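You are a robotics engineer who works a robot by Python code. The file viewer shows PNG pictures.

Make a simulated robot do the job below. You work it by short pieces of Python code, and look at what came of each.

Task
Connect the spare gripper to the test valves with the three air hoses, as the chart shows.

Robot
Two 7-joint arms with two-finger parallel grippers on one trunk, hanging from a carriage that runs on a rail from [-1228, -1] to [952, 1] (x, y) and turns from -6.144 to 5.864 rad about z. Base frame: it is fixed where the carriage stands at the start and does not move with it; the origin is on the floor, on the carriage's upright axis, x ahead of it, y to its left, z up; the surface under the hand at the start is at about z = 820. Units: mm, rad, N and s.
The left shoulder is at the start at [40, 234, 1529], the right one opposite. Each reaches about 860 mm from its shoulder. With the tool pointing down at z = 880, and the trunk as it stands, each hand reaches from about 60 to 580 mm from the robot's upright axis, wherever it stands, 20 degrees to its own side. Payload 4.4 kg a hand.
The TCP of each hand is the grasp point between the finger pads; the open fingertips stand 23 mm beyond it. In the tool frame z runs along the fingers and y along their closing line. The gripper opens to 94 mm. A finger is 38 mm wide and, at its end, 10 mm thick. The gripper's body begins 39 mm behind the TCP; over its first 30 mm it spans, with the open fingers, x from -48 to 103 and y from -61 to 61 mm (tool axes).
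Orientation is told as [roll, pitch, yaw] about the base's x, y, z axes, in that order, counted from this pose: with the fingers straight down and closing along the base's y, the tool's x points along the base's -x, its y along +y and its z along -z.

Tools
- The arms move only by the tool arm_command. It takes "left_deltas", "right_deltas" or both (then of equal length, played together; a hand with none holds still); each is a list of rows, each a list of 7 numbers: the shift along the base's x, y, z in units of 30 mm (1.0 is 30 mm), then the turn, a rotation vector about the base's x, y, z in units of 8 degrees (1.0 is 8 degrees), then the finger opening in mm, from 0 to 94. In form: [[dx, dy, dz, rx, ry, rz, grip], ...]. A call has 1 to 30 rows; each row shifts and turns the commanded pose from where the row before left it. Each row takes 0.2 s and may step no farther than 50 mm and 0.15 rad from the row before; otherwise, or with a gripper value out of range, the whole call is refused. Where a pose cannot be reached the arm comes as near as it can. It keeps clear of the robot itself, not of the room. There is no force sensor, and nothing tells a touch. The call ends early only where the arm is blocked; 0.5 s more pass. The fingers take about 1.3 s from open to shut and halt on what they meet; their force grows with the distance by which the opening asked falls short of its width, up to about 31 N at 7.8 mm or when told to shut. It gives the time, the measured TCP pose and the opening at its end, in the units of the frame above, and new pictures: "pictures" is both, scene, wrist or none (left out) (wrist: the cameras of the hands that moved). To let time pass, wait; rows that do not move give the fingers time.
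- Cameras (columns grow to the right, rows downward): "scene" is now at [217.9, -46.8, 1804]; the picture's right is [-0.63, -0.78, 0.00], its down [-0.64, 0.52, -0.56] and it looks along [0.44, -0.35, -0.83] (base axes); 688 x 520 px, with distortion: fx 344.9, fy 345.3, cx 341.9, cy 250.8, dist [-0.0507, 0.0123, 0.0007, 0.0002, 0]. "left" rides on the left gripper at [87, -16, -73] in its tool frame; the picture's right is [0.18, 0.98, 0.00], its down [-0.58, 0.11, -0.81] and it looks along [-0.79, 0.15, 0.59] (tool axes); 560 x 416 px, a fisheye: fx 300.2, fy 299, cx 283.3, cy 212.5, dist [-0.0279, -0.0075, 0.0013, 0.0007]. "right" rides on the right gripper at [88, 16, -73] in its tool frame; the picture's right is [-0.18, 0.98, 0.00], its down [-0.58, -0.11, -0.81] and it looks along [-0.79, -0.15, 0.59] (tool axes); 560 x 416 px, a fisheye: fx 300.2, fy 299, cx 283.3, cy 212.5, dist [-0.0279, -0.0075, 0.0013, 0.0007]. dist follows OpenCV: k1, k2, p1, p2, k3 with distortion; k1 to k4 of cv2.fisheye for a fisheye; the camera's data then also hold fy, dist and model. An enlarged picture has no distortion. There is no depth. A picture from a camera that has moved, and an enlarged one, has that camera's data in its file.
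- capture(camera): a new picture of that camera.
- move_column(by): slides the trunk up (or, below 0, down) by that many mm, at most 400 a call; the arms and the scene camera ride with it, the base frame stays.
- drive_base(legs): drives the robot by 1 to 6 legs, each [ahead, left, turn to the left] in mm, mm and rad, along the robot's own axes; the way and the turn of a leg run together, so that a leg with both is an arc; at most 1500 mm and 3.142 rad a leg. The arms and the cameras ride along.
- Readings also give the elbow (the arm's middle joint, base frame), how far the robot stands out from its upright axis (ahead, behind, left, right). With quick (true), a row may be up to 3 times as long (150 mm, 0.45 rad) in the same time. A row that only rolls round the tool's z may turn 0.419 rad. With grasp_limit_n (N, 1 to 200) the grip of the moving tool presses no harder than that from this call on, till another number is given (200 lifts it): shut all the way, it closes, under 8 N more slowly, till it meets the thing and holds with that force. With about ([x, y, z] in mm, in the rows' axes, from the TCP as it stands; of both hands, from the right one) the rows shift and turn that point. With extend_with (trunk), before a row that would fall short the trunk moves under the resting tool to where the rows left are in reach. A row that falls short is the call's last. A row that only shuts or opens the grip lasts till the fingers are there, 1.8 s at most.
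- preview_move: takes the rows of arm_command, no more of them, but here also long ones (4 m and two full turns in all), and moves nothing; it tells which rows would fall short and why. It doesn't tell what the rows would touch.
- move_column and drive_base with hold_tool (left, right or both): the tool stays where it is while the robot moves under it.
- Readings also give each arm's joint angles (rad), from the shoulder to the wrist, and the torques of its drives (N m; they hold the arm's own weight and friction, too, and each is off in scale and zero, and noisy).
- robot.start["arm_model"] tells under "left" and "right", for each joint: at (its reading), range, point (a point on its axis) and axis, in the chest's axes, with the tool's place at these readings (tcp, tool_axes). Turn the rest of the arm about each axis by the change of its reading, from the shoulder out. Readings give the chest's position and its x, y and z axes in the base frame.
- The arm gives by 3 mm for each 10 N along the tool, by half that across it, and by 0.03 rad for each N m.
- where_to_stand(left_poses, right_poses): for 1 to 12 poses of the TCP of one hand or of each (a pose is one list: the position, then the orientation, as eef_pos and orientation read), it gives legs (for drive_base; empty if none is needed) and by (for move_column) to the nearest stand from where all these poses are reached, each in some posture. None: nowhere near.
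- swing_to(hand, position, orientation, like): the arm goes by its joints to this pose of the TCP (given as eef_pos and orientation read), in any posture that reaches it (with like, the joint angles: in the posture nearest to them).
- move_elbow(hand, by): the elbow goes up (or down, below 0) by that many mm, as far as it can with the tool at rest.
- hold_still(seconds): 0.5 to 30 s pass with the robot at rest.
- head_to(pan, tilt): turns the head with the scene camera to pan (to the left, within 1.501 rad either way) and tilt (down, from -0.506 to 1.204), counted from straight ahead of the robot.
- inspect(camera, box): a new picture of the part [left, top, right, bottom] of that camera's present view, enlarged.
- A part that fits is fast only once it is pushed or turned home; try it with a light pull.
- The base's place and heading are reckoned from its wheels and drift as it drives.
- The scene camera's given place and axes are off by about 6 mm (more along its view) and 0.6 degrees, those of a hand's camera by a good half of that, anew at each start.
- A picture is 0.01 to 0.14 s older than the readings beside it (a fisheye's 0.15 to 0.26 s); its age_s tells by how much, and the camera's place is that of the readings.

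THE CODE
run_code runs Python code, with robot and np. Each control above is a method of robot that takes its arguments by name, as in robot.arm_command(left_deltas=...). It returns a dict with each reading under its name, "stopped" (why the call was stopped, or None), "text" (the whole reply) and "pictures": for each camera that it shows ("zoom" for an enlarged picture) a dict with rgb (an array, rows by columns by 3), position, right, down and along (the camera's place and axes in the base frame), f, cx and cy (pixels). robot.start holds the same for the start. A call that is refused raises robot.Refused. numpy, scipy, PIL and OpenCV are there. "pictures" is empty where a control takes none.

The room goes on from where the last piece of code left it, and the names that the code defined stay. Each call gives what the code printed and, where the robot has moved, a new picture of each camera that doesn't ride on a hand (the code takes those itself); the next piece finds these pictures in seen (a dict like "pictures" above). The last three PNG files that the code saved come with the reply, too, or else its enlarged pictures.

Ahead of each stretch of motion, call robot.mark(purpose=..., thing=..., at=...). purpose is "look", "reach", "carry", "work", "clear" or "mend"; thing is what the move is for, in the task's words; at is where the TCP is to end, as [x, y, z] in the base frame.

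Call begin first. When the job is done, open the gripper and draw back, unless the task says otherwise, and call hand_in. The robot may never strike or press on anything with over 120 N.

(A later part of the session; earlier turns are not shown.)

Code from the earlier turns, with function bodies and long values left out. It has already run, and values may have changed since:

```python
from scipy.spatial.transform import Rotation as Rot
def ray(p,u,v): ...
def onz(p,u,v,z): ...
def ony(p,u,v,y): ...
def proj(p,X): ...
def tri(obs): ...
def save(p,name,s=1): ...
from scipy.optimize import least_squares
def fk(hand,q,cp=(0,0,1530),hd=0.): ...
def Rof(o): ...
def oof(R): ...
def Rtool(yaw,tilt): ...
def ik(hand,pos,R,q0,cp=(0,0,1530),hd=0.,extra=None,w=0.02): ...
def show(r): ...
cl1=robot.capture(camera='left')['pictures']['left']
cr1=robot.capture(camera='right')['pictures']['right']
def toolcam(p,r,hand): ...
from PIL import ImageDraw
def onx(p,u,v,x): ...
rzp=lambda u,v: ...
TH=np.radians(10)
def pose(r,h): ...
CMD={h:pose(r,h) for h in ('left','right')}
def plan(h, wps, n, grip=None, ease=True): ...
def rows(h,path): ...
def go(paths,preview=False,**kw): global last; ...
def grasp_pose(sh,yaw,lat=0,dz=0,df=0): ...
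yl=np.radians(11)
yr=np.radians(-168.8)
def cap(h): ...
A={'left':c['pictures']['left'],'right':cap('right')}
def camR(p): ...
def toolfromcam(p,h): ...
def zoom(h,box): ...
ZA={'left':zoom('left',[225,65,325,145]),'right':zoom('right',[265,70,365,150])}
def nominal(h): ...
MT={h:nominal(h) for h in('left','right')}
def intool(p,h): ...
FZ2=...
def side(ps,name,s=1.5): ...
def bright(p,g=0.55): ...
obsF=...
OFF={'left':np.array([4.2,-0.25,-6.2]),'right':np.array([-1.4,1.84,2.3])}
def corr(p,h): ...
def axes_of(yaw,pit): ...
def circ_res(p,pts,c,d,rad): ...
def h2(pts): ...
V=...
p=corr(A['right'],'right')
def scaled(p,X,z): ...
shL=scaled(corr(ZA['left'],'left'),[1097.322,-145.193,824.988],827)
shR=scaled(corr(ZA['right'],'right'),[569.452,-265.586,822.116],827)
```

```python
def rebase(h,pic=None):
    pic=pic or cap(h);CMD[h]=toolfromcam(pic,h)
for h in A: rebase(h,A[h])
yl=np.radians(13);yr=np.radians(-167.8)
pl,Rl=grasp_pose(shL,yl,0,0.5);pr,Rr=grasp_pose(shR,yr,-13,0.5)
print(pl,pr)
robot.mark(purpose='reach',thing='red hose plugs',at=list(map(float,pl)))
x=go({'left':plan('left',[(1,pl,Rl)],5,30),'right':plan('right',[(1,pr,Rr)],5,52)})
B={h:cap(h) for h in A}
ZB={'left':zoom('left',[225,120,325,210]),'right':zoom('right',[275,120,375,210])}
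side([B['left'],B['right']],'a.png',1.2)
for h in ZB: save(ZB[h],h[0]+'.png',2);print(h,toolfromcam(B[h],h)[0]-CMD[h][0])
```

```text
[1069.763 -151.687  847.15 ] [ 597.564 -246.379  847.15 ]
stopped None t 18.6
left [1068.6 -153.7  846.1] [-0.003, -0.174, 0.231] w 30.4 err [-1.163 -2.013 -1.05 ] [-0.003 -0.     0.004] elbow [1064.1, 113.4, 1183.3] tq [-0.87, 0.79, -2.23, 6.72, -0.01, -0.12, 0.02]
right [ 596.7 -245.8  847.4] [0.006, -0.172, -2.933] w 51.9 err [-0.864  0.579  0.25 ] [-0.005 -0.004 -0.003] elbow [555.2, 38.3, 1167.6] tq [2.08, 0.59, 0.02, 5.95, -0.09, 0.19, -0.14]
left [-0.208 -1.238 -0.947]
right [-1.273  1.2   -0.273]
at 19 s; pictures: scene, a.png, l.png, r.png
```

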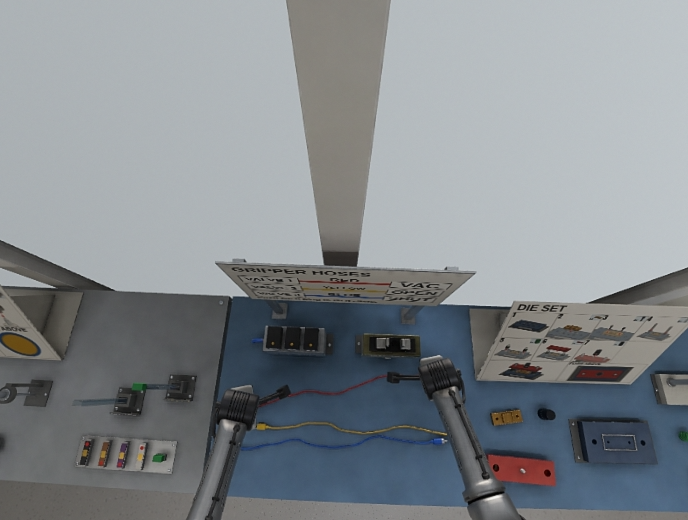

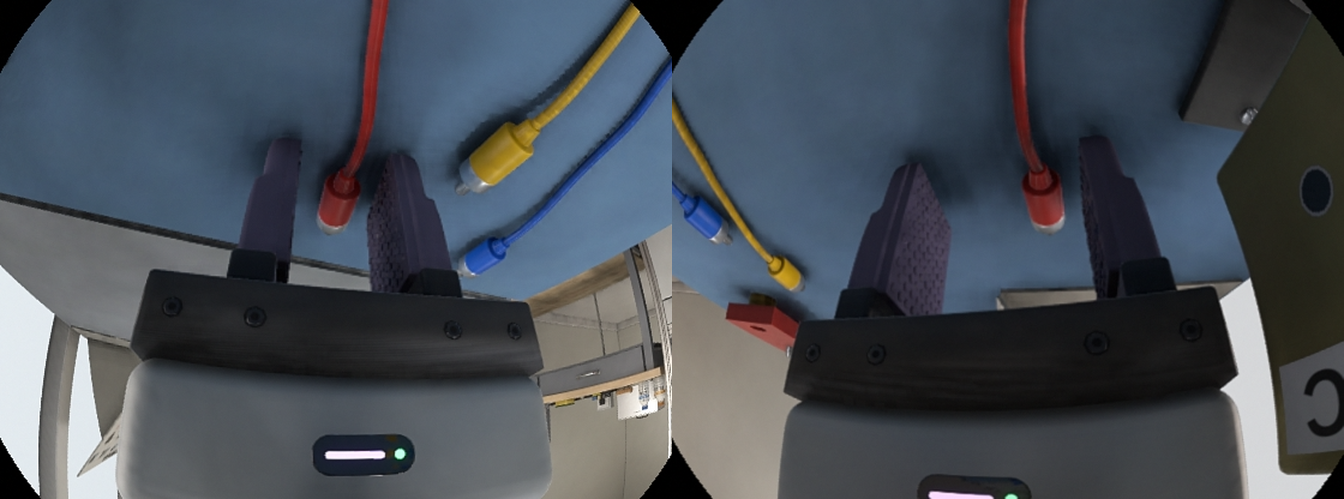

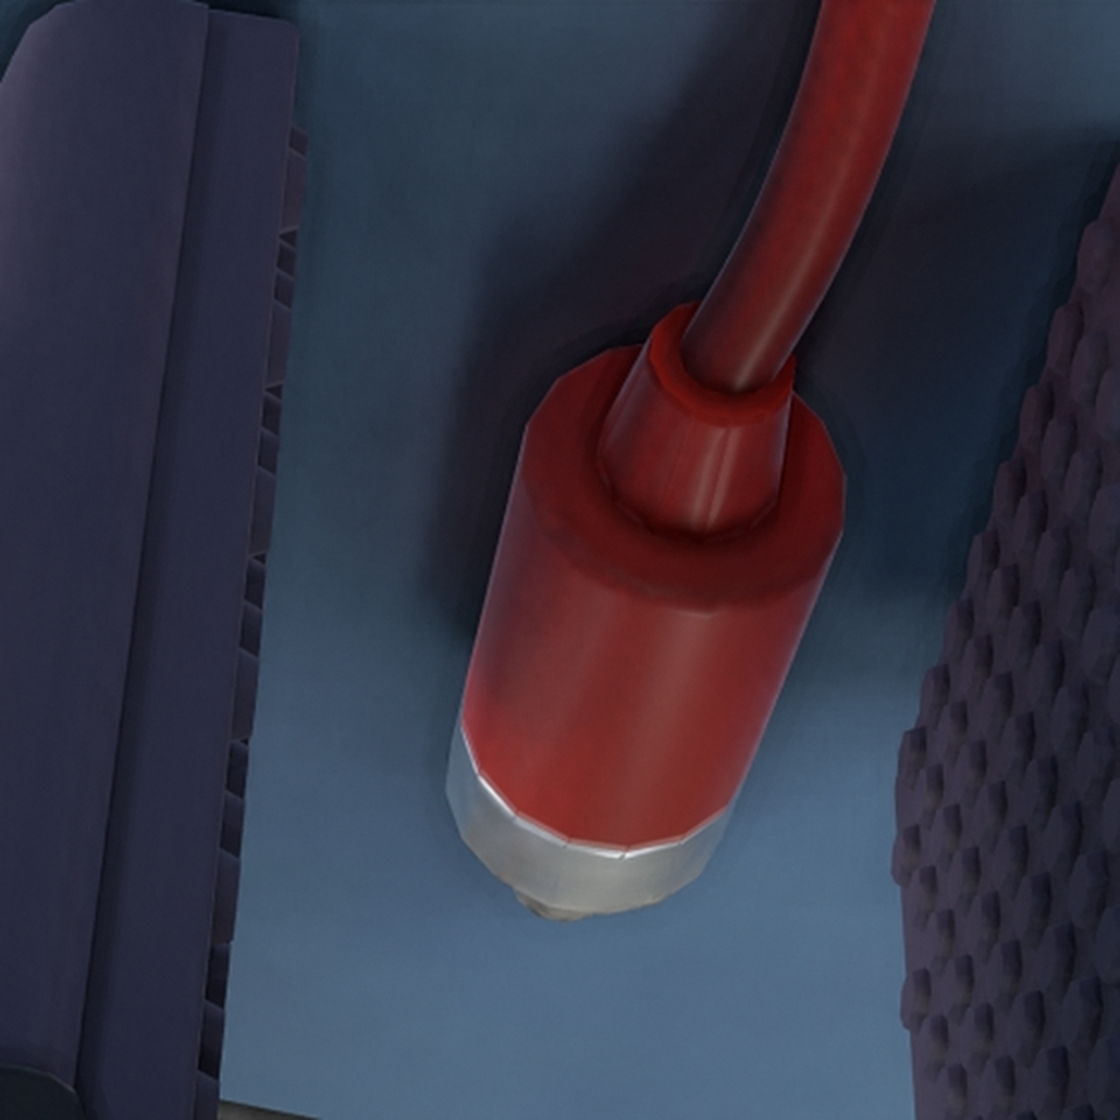

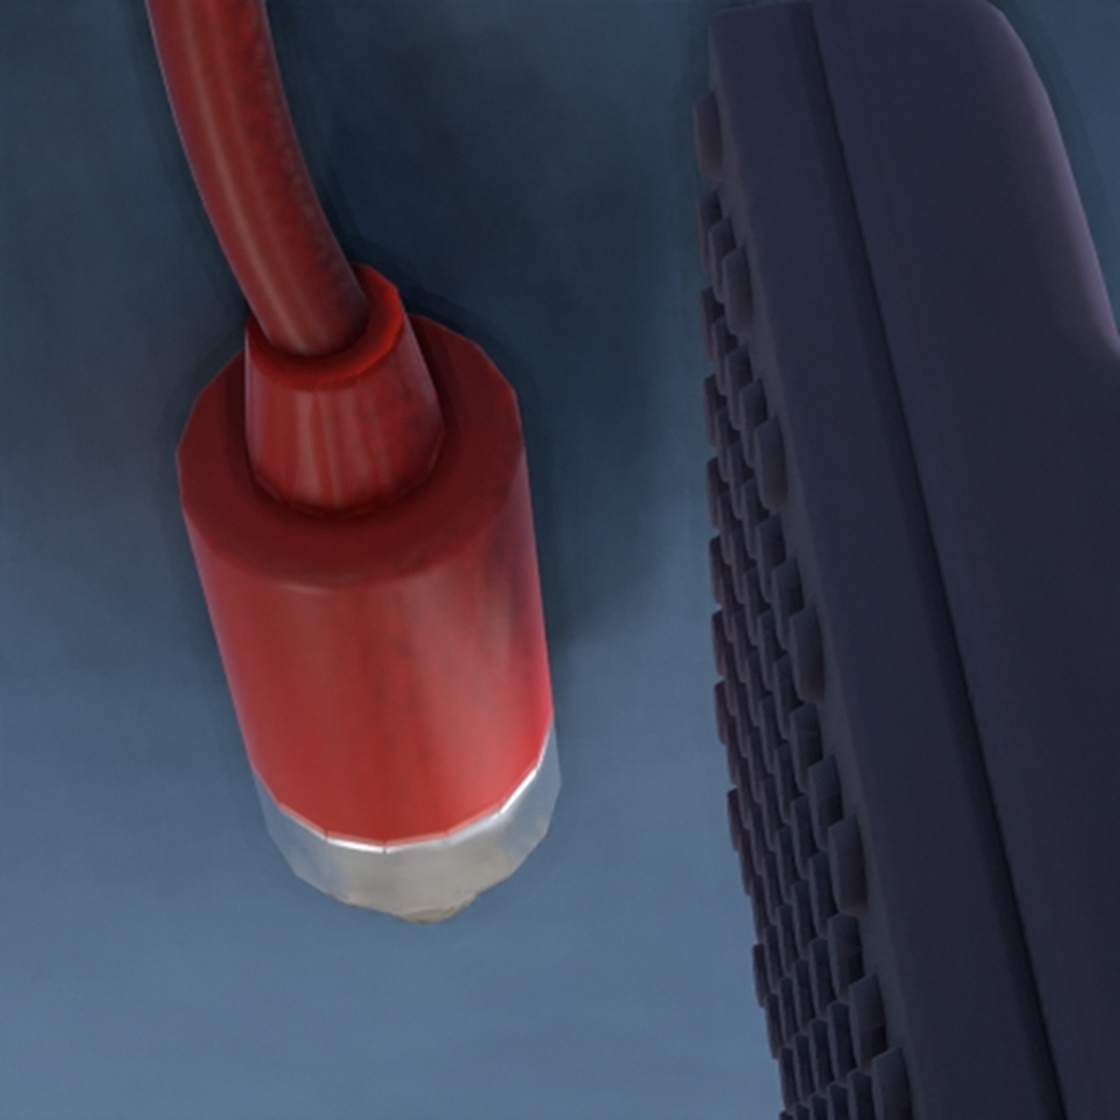

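```python
VB={'left':dict(back=h2([(525,430),(555,381),(606,350),(825,424),(845,476),(843,532)]),col=h2([(464,722),(480,771),(517,811),(569,839),(625,846),(683,836),(725,807)]),sh=h2([(447,790),(462,840),(497,880),(657,903),(700,874)])),
 'right':dict(back=h2([(177,455),(193,402),(421,315),(477,343),(515,390)]),col=h2([(279,802),(327,831),(386,842),(447,832),(499,806),(537,765),(552,720)]),sh=h2([(296,875),(342,901),(510,873),(546,833),(561,782)]))}
def fitplug(p,V,init,R=7,free=False):
    def f(v):
        d,l,u=axes_of(v[3],v[6] if free else 0);s=v[:3]
        return circ_res(p,V['sh'],s,d,R)+circ_res(p,V['col'],s-d*v[4],d,R)+circ_res(p,V['back'],s-d*v[5],d,R)
    s=least_squares(f,[*init,6.3,26]+([0] if free else []));return s
def rel(X,p,h,yaw=None):
    t,R=toolfromcam(p,h);H=R@Rtool(0,TH).T   # level hand frame: x forward, y left, z up
    return H.T@(np.array(X)-t)
for h,yaw,sh in (('left',yl,shL),('right',yr,shR)):
    p=corr(ZB[h],h);pa=corr(ZA[h],h)
    s=fitplug(p,VB[h],[*sh,yaw]);print(h,s.x,np.degrees(s.x[3]),np.abs(s.fun).max(),'rel',rel(s.x[:3],ZB[h],h))
    def f(v):
        d,l,u=axes_of(v[3],0);s=v[:3];R=v[6];o=[]
        for pp,VV,dd in ((p,VB[h],0),(pa,V[h],v[7]*l)):
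            o+=circ_res(pp,VV['sh'],s+dd,d,R)+circ_res(pp,VV['col'],s+dd-d*v[4],d,R)+circ_res(pp,VV['back'],s+dd-d*v[5],d,R)
        return o
    s=least_squares(f,[*sh,yaw,6.3,26,7,0]);print('  joint',s.x,np.abs(s.fun).max(),'rel',rel(s.x[:3],ZB[h],h))
```

```text
left [1097.757 -144.015  824.777    0.228    6.53    25.759] 13.086062025768664 0.06825302801830695 rel [ 29.491   2.432 -21.406]
  joint [1096.919 -144.329  825.266    0.228    6.299   25.59     6.961   -0.938] 0.1621417294735018 rel [ 28.604   2.312 -20.917]
right [ 570.545 -263.308  823.598   -2.927    6.323   25.237] -167.69182081783148 0.09980464397855937 rel [ 29.034  12.231 -23.257]
  joint [ 571.074 -263.244  824.006   -2.926    6.285   25.342    6.908    2.007] 0.17091495096774825 rel [ 28.503  12.28  -22.85 ]
at 19 s; pictures: none, as the robot has not moved
```

```python
def nudge(h,f=0,l=0,u=0):
    p,R=CMD[h];H=R@Rtool(0,TH).T
    yaw=np.arctan2(H[1,0],H[0,0]);d,ll,_=axes_of(yaw,0)
    return p+f*d+l*ll+[0,0,u],R
pl,Rl=nudge('left',2.6,2,-1.8);pr,Rr=nudge('right',2.5,0,-3.4)
robot.mark(purpose='reach',thing='red hose plugs',at=list(map(float,pl)))
x=go({'left':[(pl,Rl,30),(pl,Rl,24),(pl,Rl,0)],'right':[(pr,Rr,52),(pr,Rr,40),(pr,Rr,0)]})
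def boxes(h): return [235,125,315,215] if h=='left' else [250,125,330,215]
C={h:cap(h) for h in A};ZC={h:zoom(h,boxes(h)) for h in A}
side([C['left'],C['right']],'a.png',1.2)
for h in ZC: save(ZC[h],h[0]+'.png',2);print(h,toolfromcam(C[h],h)[0])
```

```text
stopped None t 20.1
left [1069.9 -152.5  844.8] [0.002, -0.168, 0.227] w 12.7 err [-1.946 -3.347 -0.55 ] [0.    0.007 0.   ] elbow [1062.8, 116.7, 1184.5] tq [-0.09, 3.56, -0.94, 5.57, -0.42, 0.37, 0.02]
right [ 591.7 -247.2  846.2] [0.001, -0.166, -2.931] w 13.1 err [-3.421 -0.293  2.45 ] [ 0.001 -0.009 -0.002] elbow [554.0, 36.9, 1166.0] tq [-0.73, 1.03, -0.01, 4.36, -0.14, 0.14, -0.13]
left [1070.697 -149.244  845.049]
right [ 593.567 -247.561  845.061]
at 20 s; pictures: scene, a.png, l.png, r.png
```

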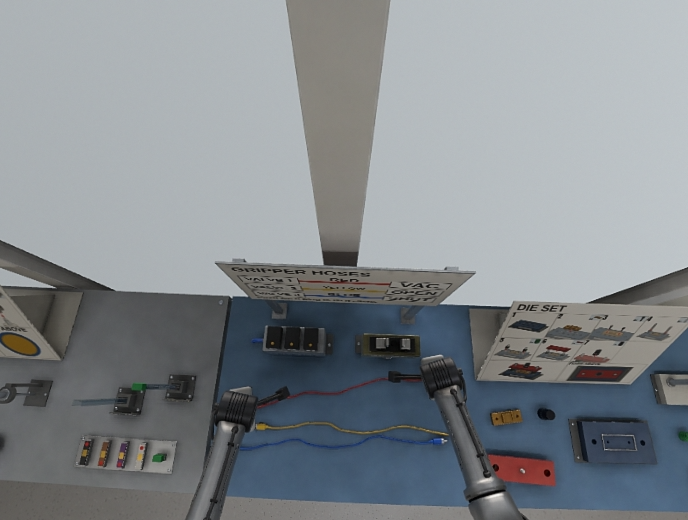

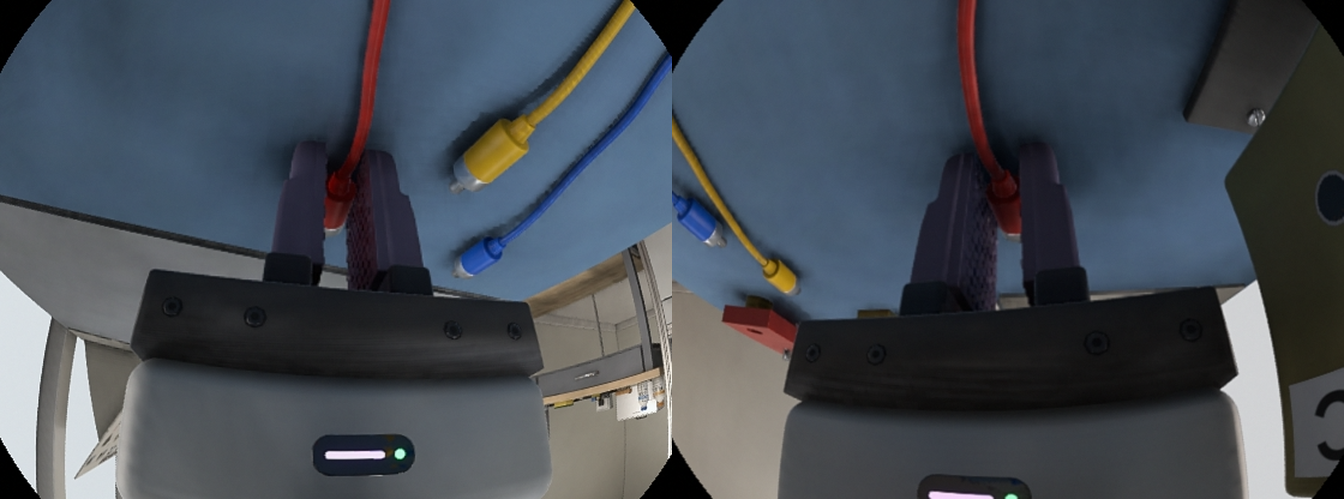

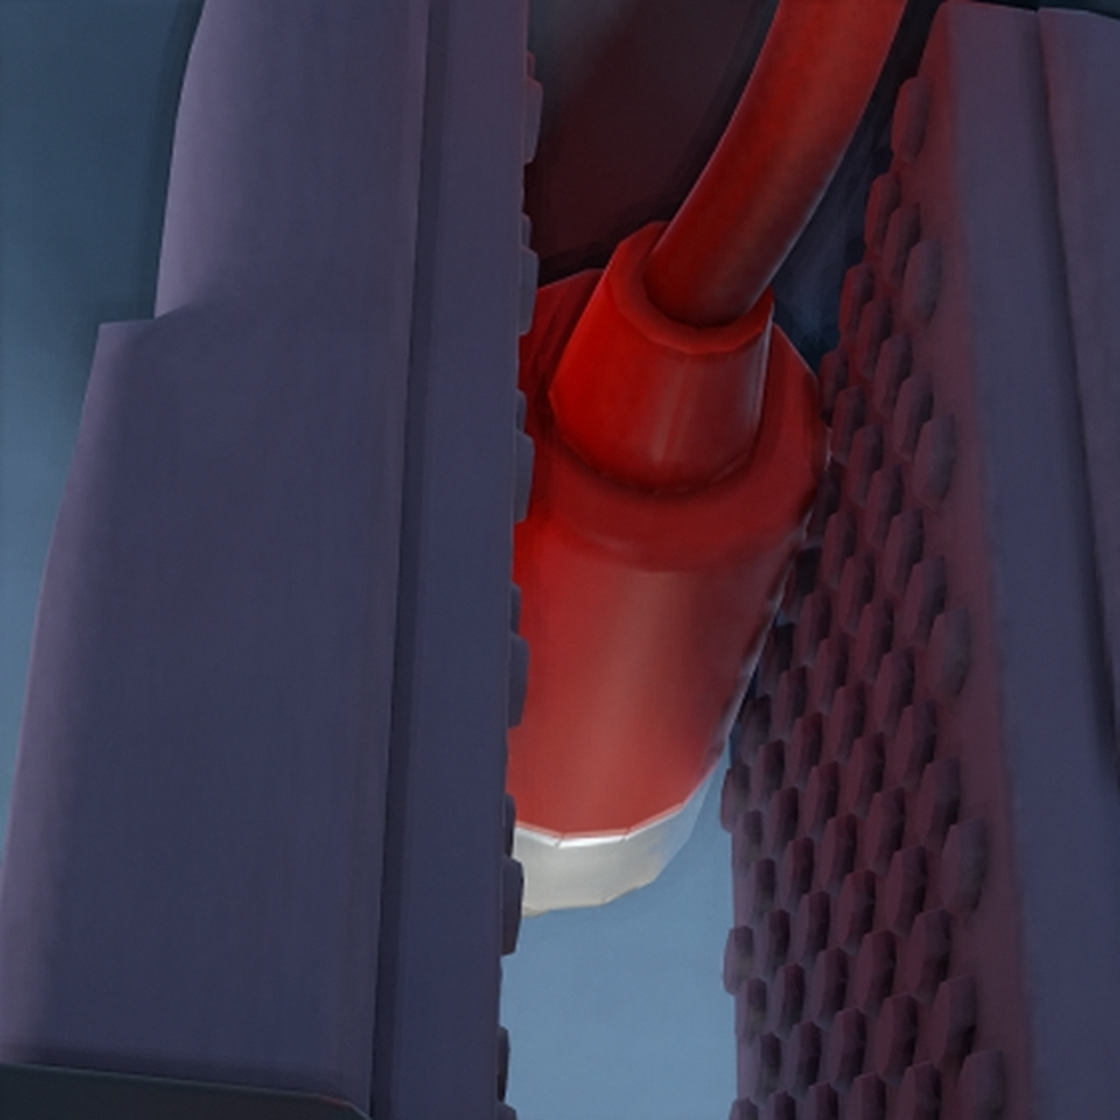

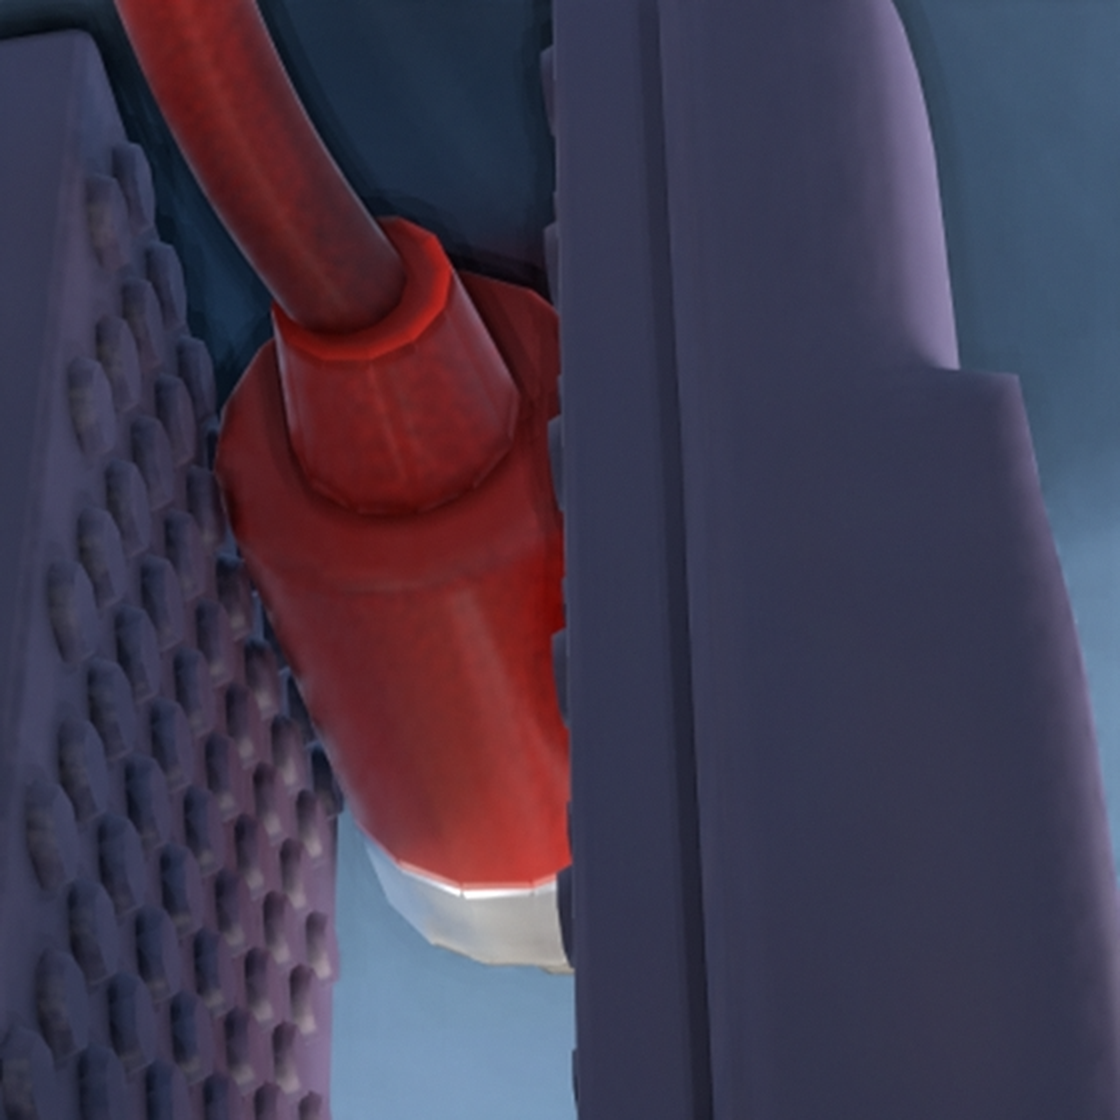

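```python
RP,LC,LB=7.,6.35,25.6
def levelcam(p,h):
    # camera in the level hand frame (origin TCP, x forward, z up)
    q=dict(p);M=Rtool(0,TH)
    q['position']=M@(MT[h]['position']+OFF[h])
    for k in('right','down','along'): q[k]=M@MT[h][k]
    return q
def fithand(p,h,V,freepitch=True,init=(27,0,-20)):
    q=levelcam(p,h)
    def f(v):
        d,l,u=axes_of(v[3],v[4]);s=v[:3];o=[]
        for k,L in(('sh',0),('col',LC),('back',LB)): o+=circ_res(q,V.get(k,[]),s-d*L,d,RP)
        return o+[v[3]*5,v[4]*(1 if freepitch else 100)]
    s=least_squares(f,[*init,0,0]);return s
VC={'left':dict(back=h2([(539,287),(595,269),(816,375),(831,438),(812,503)]),col=h2([(564,835),(627,829),(682,804)]),sh=h2([(603,905),(654,881),(687,841)])),
 'right':dict(back=h2([(217,472),(225,405),(264,344),(532,291)]),col=h2([(400,864),(460,882),(528,884)]),sh=h2([(392,905),(431,943),(488,963)]))}
for h in VC:
    for fp in(True,False):
        s=fithand(ZC[h],h,VC[h],fp);print(h,s.x,np.abs(s.fun).max())
RI=Rtool(-np.pi/2,TH)
p0=CMD['left'][0];q0=CMD['right'][0]
pl=np.array([996,-227,898.]);pr=np.array([676,-228,898.])
paths={'left':plan('left',[(.2,p0+[-3,-3,22],Rtool(yl-.1,TH)),(.65,np.array([1025,-195,895]),Rtool(-1.0,TH)),(1,pl,RI)],18,0),
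 'right':plan('right',[(.2,q0+[-2,16,22],Rtool(yr+.1,TH)),(.6,np.array([632,-214,892]),Rtool(-2.15,TH)),(1,pr,RI)],18,0)}
go(paths,preview=True)
robot.mark(purpose='carry',thing='red hose to valve 1 and VAC',at=list(map(float,pl)))
x=go(paths)
D={h:cap(h) for h in A};ZD={h:zoom(h,boxes(h)) for h in A}
side([D['left'],D['right']],'a.png',1.4)
for h in ZD: save(ZD[h],h[0]+'.png',2);print(h,toolfromcam(D[h],h)[0])
```

```text
left [ 29.882   0.559 -20.216  -0.004   0.025] 0.0426187217714212
left [ 28.765   0.5   -19.779   0.004   0.   ] 0.0710080788999466
right [ 27.564  -0.308 -20.155   0.001   0.027] 0.06480482351315682
right [ 26.416  -0.235 -19.727  -0.007   0.   ] 0.097250338780699
left_deltas max step 12.450153318882577 0.1734738196596337
right_deltas max step 10.16473726794432 0.11753242621655544
every row is in reach
Traceback (most recent call last):
  File "code27", line 28, in <module>
    x=go(paths)
  File "code18", line 32, in go
    x=robot.arm_command(**a,**kw);last=x
Refused: row 6 steps farther than a row can; nothing moved
at 20 s; pictures: scene
```

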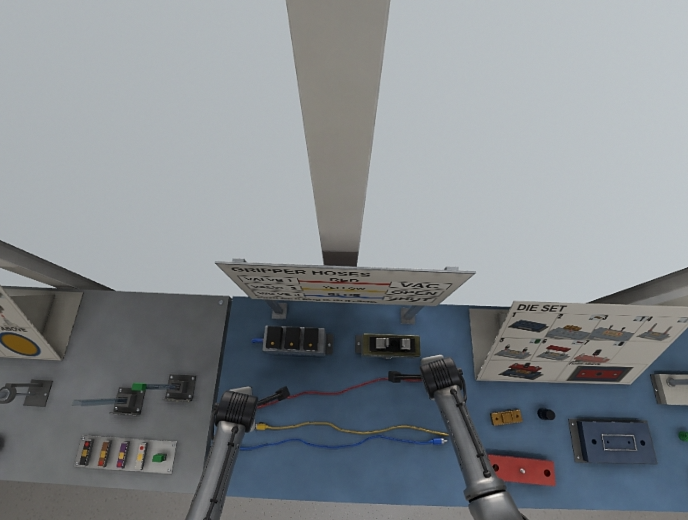

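```python
paths={'left':plan('left',[(.2,p0+[-3,-3,22],Rtool(yl-.1,TH)),(.65,np.array([1025,-195,895]),Rtool(-.9,TH)),(1,pl,RI)],21,0),
 'right':plan('right',[(.2,q0+[-2,16,22],Rtool(yr+.1,TH)),(.6,np.array([632,-214,892]),Rtool(-2.15,TH)),(1,pr,RI)],21,0)}
go(paths,preview=True)
robot.mark(purpose='carry',thing='red hose to valve 1 and VAC',at=list(map(float,pl)))
x=go(paths)
D={h:cap(h) for h in A};ZD={h:zoom(h,boxes(h)) for h in A}
side([D['left'],D['right']],'a.png',1.4)
for h in ZD: save(ZD[h],h[0]+'.png',2);print(h,toolfromcam(D[h],h)[0])
```

```text
left_deltas max step 10.62091416487286 0.13577077933037104
right_deltas max step 8.793847314840676 0.10094564009027486
every row is in reach
stopped None t 24.8
left [ 996.8 -229.3  895.6] [-0.003, -0.173, -1.565] w 12.7 err [ 0.8 -2.3 -2.4] [0.002 0.003 0.005] elbow [1196.9, 21.6, 1180.6] tq [3.08, 3.71, -0.58, 7.06, -0.14, 0.06, 0.02]
right [ 673.4 -228.1  899.9] [-0.003, -0.17, -1.572] w 13.1 err [-2.6 -0.1  1.9] [ 0.005  0.003 -0.002] elbow [460.9, 13.8, 1184.7] tq [1.77, 1.89, 0.28, 6.68, -0.22, 0.15, -0.08]
left [ 997.467 -228.725  897.023]
right [ 673.866 -227.181  899.764]
at 25 s; pictures: scene, a.png, l.png, r.png
```

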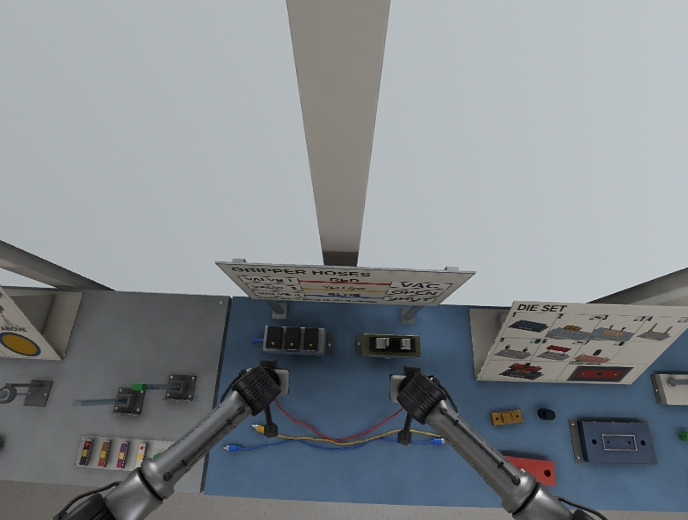

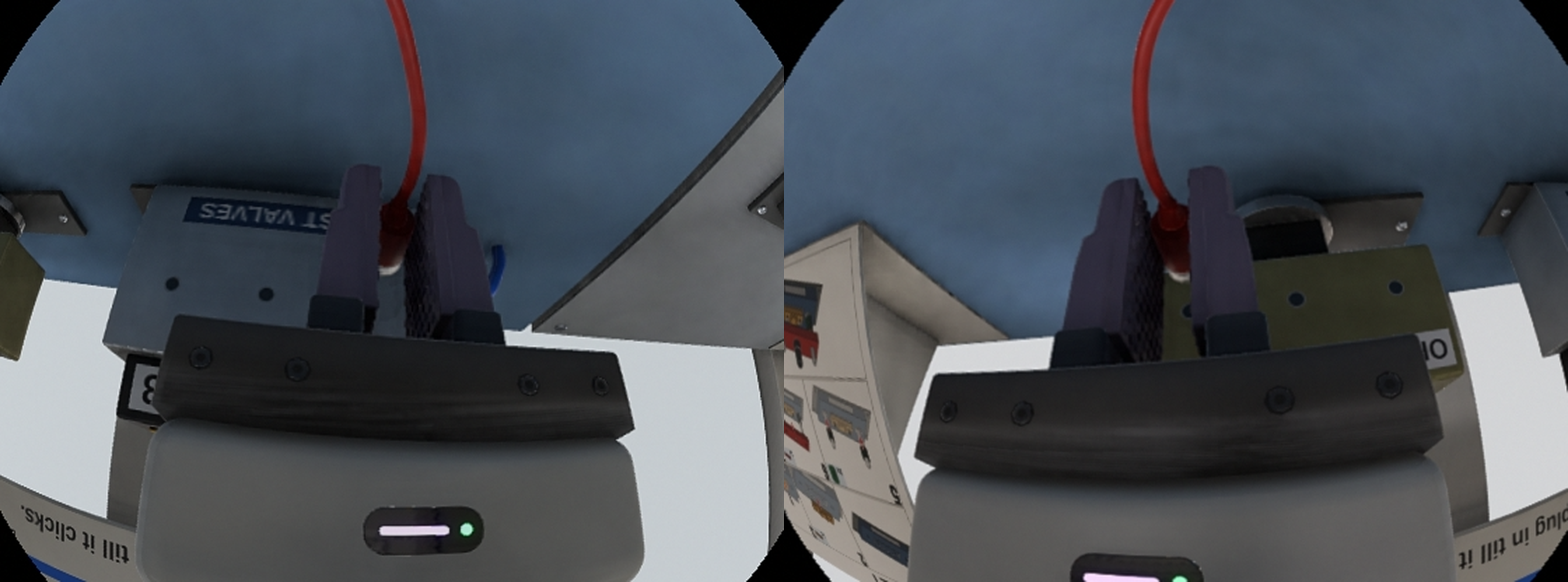

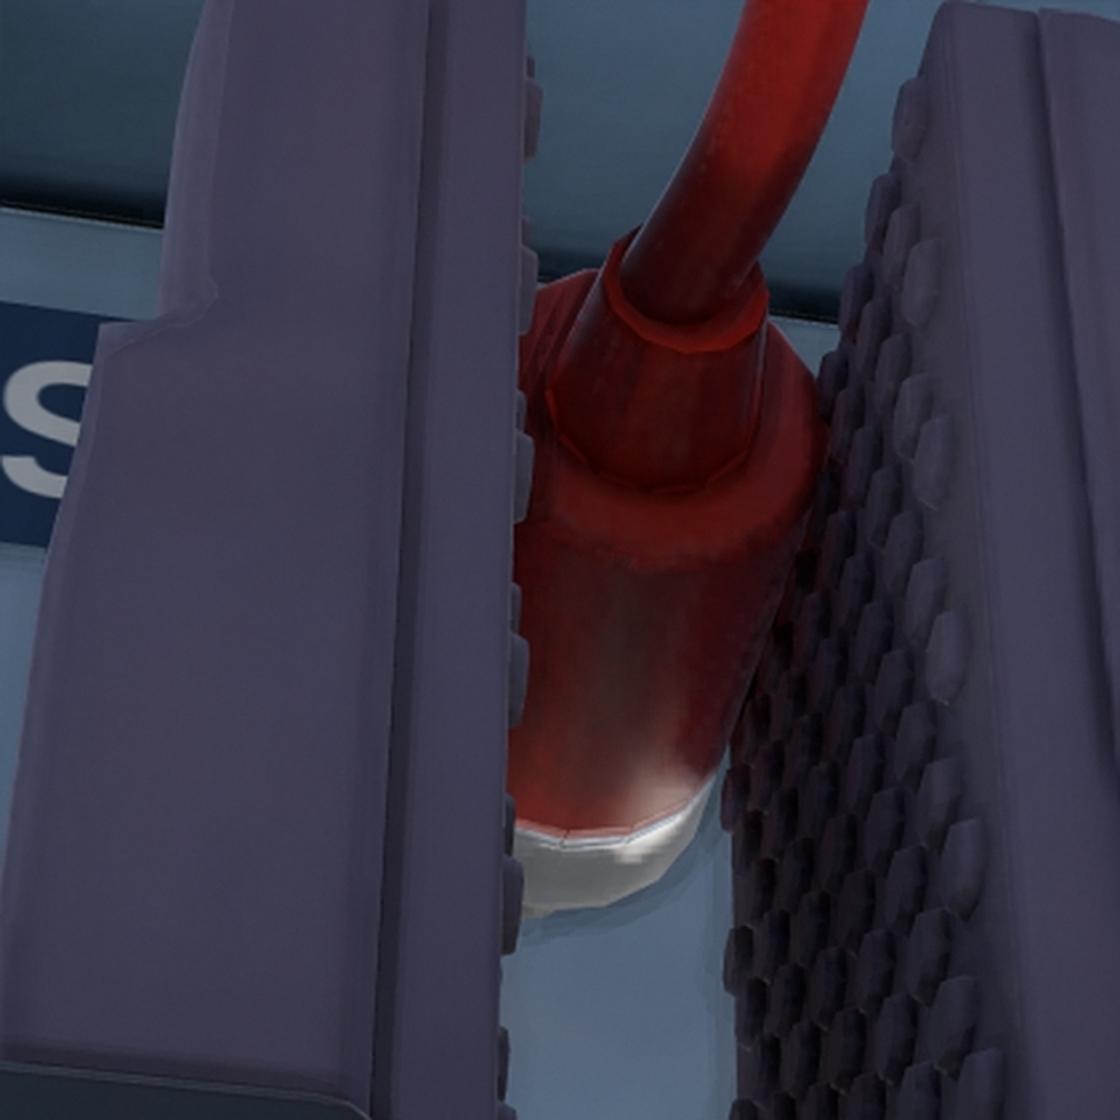

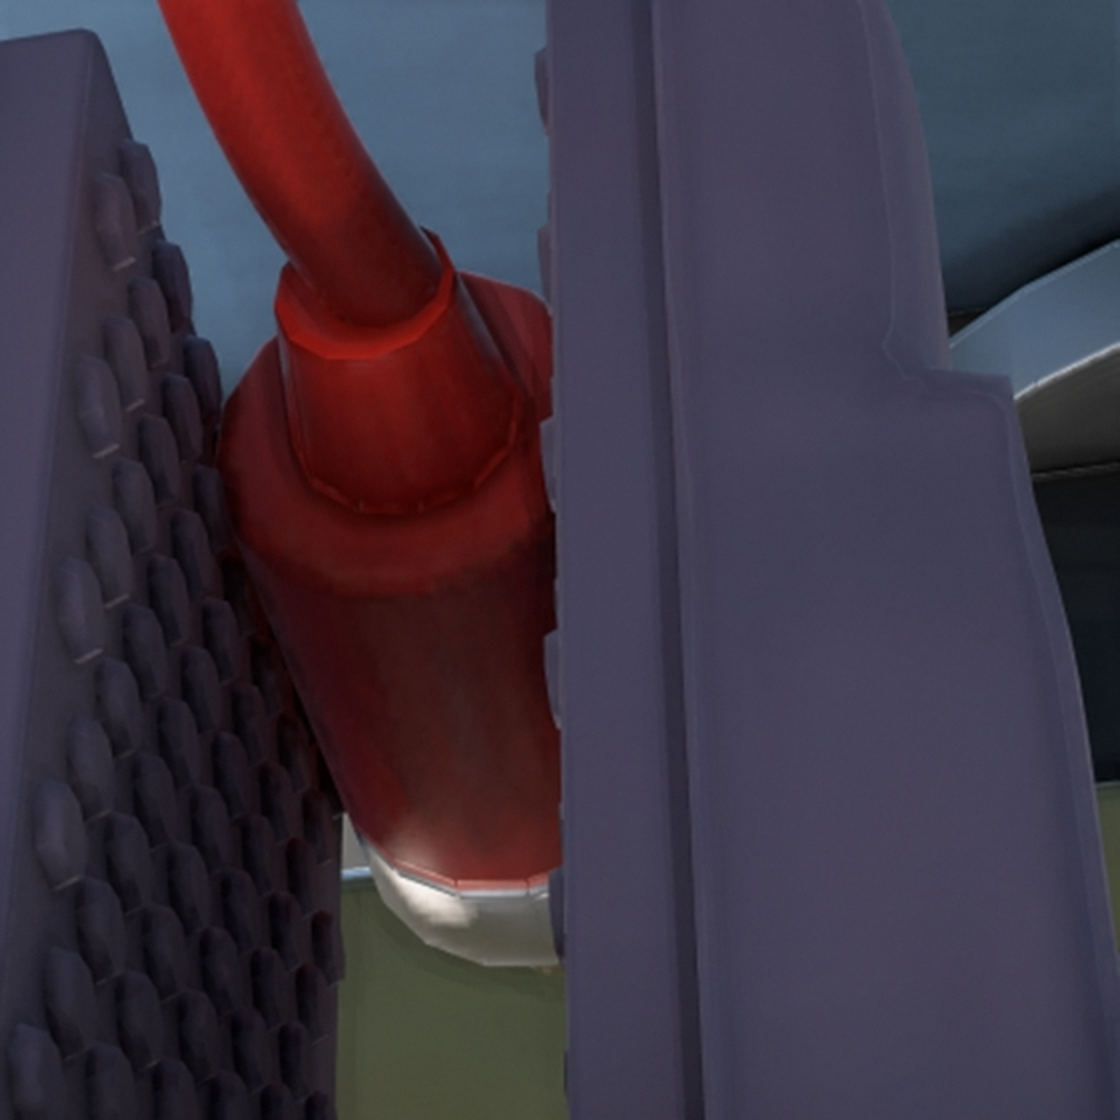

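```python
def zat(h,u,v,half=46.6):
    return zoom(h,[u-half,v-half*.742,u+half,v+half*.742])
PZ={'V3':zat('left',123,203,30),'V2':zat('left',190,210,30),'VAC':zat('right',290,222,30),'SHUT':zat('right',366,214,30),'OPEN':zat('right',437,205,30)}
for k,p in PZ.items(): print(k,p['f'],p['rgb'].shape,p['cx'],p['cy'])
side([bright(PZ[k],.7) for k in('V3','V2')],'l.png',1);side([bright(PZ[k],.7) for k in('VAC','SHUT','OPEN')],'r.png',1)
WZ={'left':zoom('left',[60,110,270,270]),'right':zoom('right',[270,120,500,290])}
side([bright(WZ['left'],.7),bright(WZ['right'],.7)],'a.png',1.4)
```

```text
V3 1964.6 (560, 560, 3) 1476.2 354.4
V2 2089.0 (560, 560, 3) 962.5 298.5
VAC 2089.0 (560, 560, 3) 232.7 212.6
SHUT 2089.0 (560, 560, 3) -319.9 268.6
OPEN 2028.2 (560, 560, 3) -891.8 339.1
at 25 s; pictures: l.png, r.png, a.png
```

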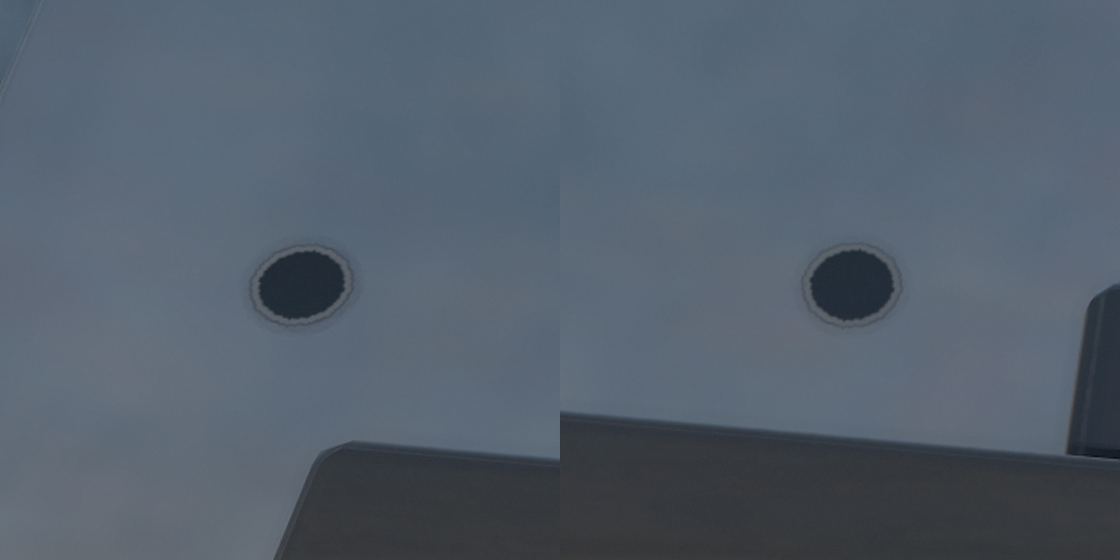

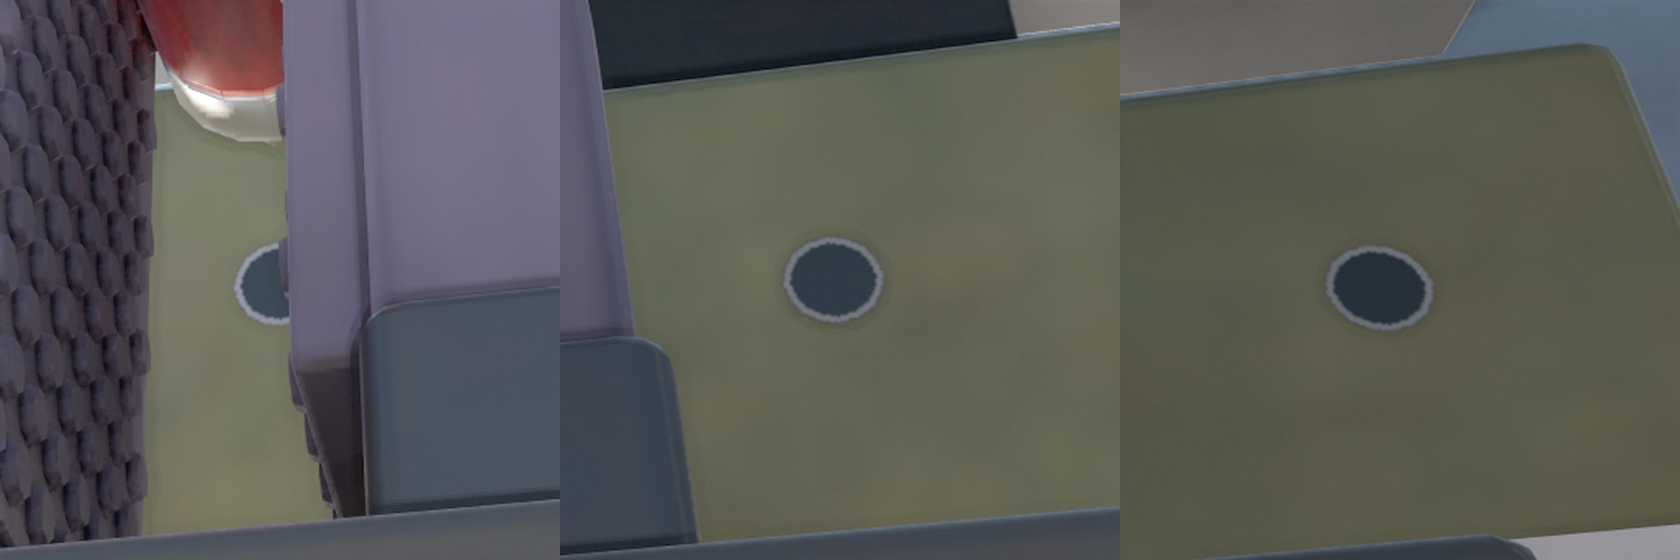

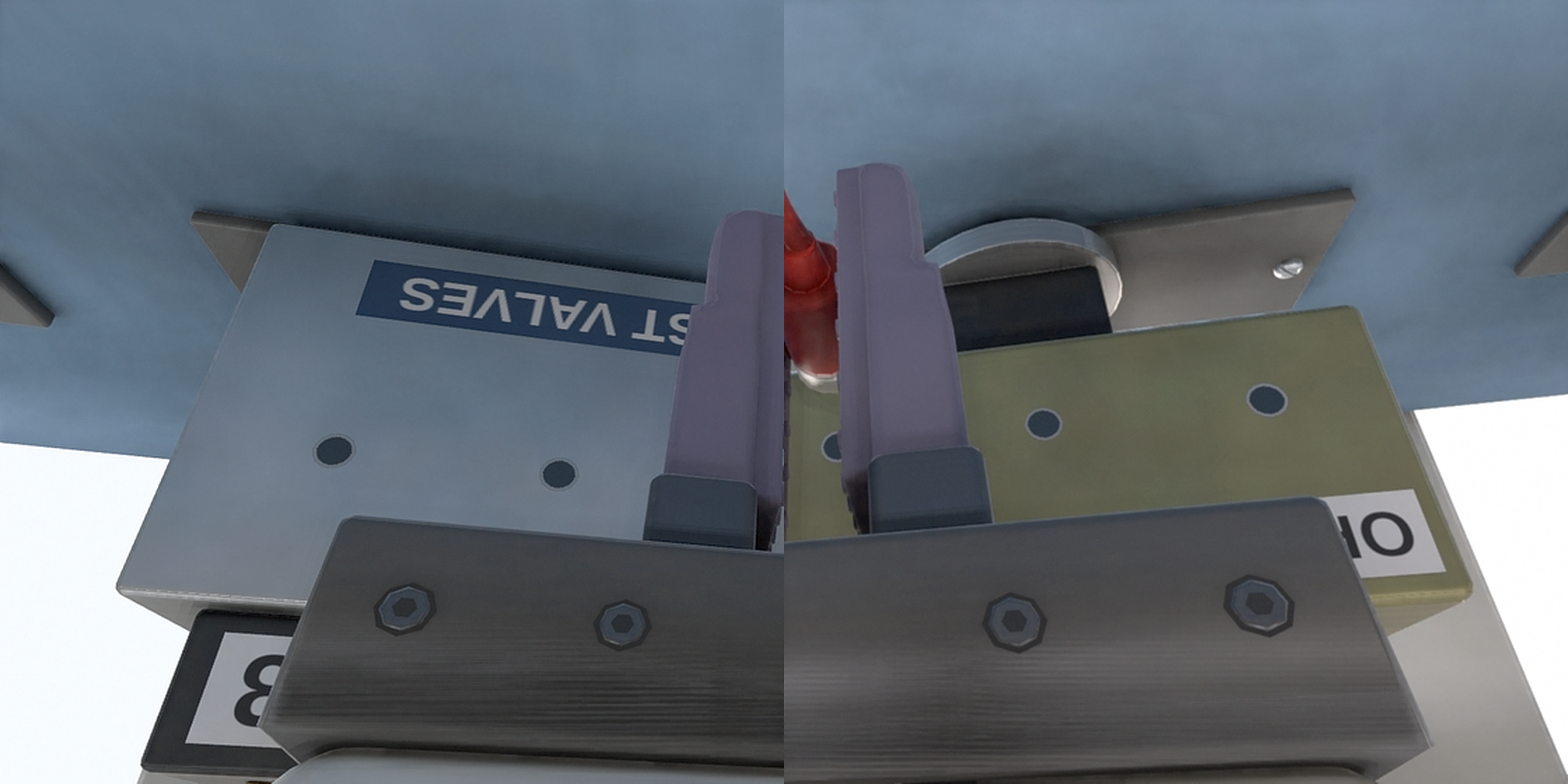

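```python
from scipy.ndimage import map_coordinates,gaussian_filter
def ring(p,c,angs=None,rmin=22,rmax=60):
    g=gaussian_filter(p['rgb'].astype(float).mean(2),1.0);pts=[]
    for a in (np.radians(np.arange(0,360,6)) if angs is None else angs):
        rr=np.arange(rmin,rmax,.25);pr=map_coordinates(g,[c[1]+rr*np.sin(a),c[0]+rr*np.cos(a)],order=1)
        gr=np.gradient(pr);i=np.argmax(gr);pts.append((c[0]+rr[i]*np.cos(a),c[1]+rr[i]*np.sin(a)))
    return pts
RG={'V3':ring(PZ['V3'],(302,285)),'V2':ring(PZ['V2'],(292,285)),'SHUT':ring(PZ['SHUT'],(273,279)),'OPEN':ring(PZ['OPEN'],(260,288)),'VAC':ring(PZ['VAC'],(281,283),np.radians(np.arange(96,265,4)))}
IDX={'V1':1,'V2':0,'V3':-1,'OPEN':1,'SHUT':0,'VAC':-1}
PITCH=45.
def Rnom(p,h):
    # world axes in the level hand frame
    t,R=toolfromcam(p,h);return (R@Rtool(0,TH).T).T
def fitports(h,obs,init,rfix=None,wprior=1.0,pitch=PITCH):
    W=Rnom(obs[0][1],h)@Rot.from_euler('z',-np.pi/2).as_matrix()   # columns: into face, +x world, up
    def f(v):
        Q=Rot.from_rotvec(v[3:6]).as_matrix()@W;o=[]
        for k,p,pts in obs:
            c=v[:3]+Q[:,1]*pitch*IDX[k];o+=list(np.array(circ_res(levelcam(p,h),pts,c,Q[:,0],rfix or v[6]))/0.03/np.sqrt(len(pts))*2)
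        return o+list(v[3:6]/0.008*wprior)+[(v[6]-3)*1e-3]
    s=least_squares(f,[*init,0,0,0,3],loss='soft_l1');Q=Rot.from_rotvec(s.x[3:6]).as_matrix()@W
    return s,Q
sl,Ql=fitports('left',[(k,PZ[k],RG[k]) for k in('V3','V2')],[60,-40,-20]);print(sl.x,np.abs(sl.fun).max(),'V1',sl.x[:3]+Ql[:,1]*45,Ql)
sr,Qr=fitports('right',[(k,PZ[k],RG[k]) for k in('VAC','SHUT','OPEN')],[60,40,-20]);print(sr.x,np.abs(sr.fun).max(),'VAC',sr.x[:3]-Qr[:,1]*45,Qr)
for h,s,Q,ks in(('left',sl,Ql,('V1','V2','V3')),('right',sr,Qr,('OPEN','SHUT','VAC'))):
    t,R=toolfromcam(D[h],h);H=R@Rtool(0,TH).T
    for k in ks: print(k,t+H@(s.x[:3]+Q[:,1]*45*IDX[k]))
```

```text
[ 59.999 -45.392 -14.834  -0.008  -0.004   0.001   3.276] 1.2674344567179536 V1 [ 60.19   -0.393 -15.056] [[ 1.     0.004 -0.006]
 [-0.004  1.     0.005]
 [ 0.006 -0.005  1.   ]]
[ 61.94   39.684 -18.409  -0.003  -0.013   0.003   3.276] 1.8040268146333436 VAC [ 62.14   -5.316 -18.379] [[ 1.    -0.004 -0.021]
 [ 0.004  1.     0.001]
 [ 0.021 -0.001  1.   ]]
V1 [ 997.351 -288.88   881.823]
V2 [ 952.352 -288.927  882.166]
V3 [ 907.353 -288.974  882.51 ]
OPEN [ 758.436 -288.878  880.676]
SHUT [ 713.437 -289.023  880.793]
VAC [ 668.437 -289.168  880.91 ]
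at 25 s; pictures: none, as the robot has not moved
```

```python
PIN=9.
HAND={'left':np.array([29.3,0.53,-20.0]),'right':np.array([27.0,-0.27,-19.95])}
def need(h,s,Q,k): return Q.T@(s.x[:3]+Q[:,1]*PITCH*IDX[k]-HAND[h])   # (into face, +x, up)
def shift(h,n,gap):
    p,R=CMD[h];return p+np.array([n[1],-(n[0]-gap),n[2]]),R
nl=need('left',sl,Ql,'V1');nr=need('right',sr,Qr,'VAC');print(nl,nr)
pl,Rl=shift('left',nl,PIN+4);pr,Rr=shift('right',nr,PIN+4)
robot.mark(purpose='carry',thing='red hose to valve 1 and VAC',at=list(map(float,pl)))
def bend(h,p,R):
    p0=CMD[h][0];m=p.copy();m[1]=p0[1]+.55*(p[1]-p0[1]);return [(.55,m,R),(1,p,R)]
x=go({'left':plan('left',bend('left',pl,Rl),4,0),'right':plan('right',bend('right',pr,Rr),4,0)})
def predict(h,s,Q,mv,k):
    c=s.x[:3]+Q[:,1]*PITCH*IDX[k]-Q@mv
    return proj(levelcam(cap(h),h),c)[0]
def lookports(h,s,Q,mv,ks):
    obs=[]
    for k in ks:
        u,v=predict(h,s,Q,mv,k);p=zat(h,u,v,30)
        c=proj(levelcam(p,h),s.x[:3]+Q[:,1]*PITCH*IDX[k]-Q@mv)[0]
        g=gaussian_filter(p['rgb'].astype(float).mean(2),14)
        yy,xx=np.mgrid[:g.shape[0],:g.shape[1]];m=(xx-c[0])**2+(yy-c[1])**2<50**2
        lap=g-gaussian_filter(g,35);i=np.argmin(np.where(m,lap,1e9));c=(xx.flat[i],yy.flat[i])
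        for it in range(2):
            pts=np.array(ring(p,c,rmin=26,rmax=70));c=pts.mean(0)
        obs.append((k,p,pts))
    return obs
def drawobs(obs,name):
    ims=[]
    for k,p,pts in obs:
        im=bright(p,.7);d=ImageDraw.Draw(im)
        for u,v in pts:d.ellipse([u-1,v-1,u+1,v+1],fill='red')
        d.text((5,5),k,fill='yellow');ims.append(im)
    side(ims,name,.7)
ol=lookports('left',sl,Ql,nl-[PIN+4,0,0],['V3','V2']);orr=lookports('right',sr,Qr,nr-[PIN+4,0,0],['SHUT','OPEN'])
drawobs(ol+orr,'l.png')
E={h:cap(h) for h in A};side([E['left'],E['right']],'a.png',1.4)
sl2,Ql2=fitports('left',ol,[42,-45,-20]);sr2,Qr2=fitports('right',orr,[40,45,-20])
print(sl2.x,need('left',sl2,Ql2,'V1'));print(sr2.x,need('right',sr2,Qr2,'VAC'))
```

```text
[30.925 -0.817  4.741] [35.142 -5.203  0.828]
stopped None t 26.0
left [ 995.6 -246.9  902.2] [-0.002, -0.172, -1.565] w 12.7 err [ 0.417 -1.975 -0.541] [0.003 0.002 0.005] elbow [1195.1, 11.8, 1180.8] tq [4.69, 3.57, -0.58, 7.25, -0.15, 0.09, 0.0]
right [ 667.2 -249.6  901.5] [-0.001, -0.171, -1.573] w 13.1 err [-3.597  0.542  2.672] [ 0.004  0.001 -0.002] elbow [460.2, -1.1, 1181.5] tq [1.87, 2.07, 0.61, 6.66, -0.19, 0.26, -0.04]
[ 42.553 -44.193 -20.461  -0.006  -0.005   0.003   3.278] [13.414  0.328 -0.715]
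[ 40.957  43.504 -19.39    0.001  -0.009  -0.002   3.28 ] [14.018 -1.243  0.201]
at 26 s; pictures: scene, l.png, a.png
```

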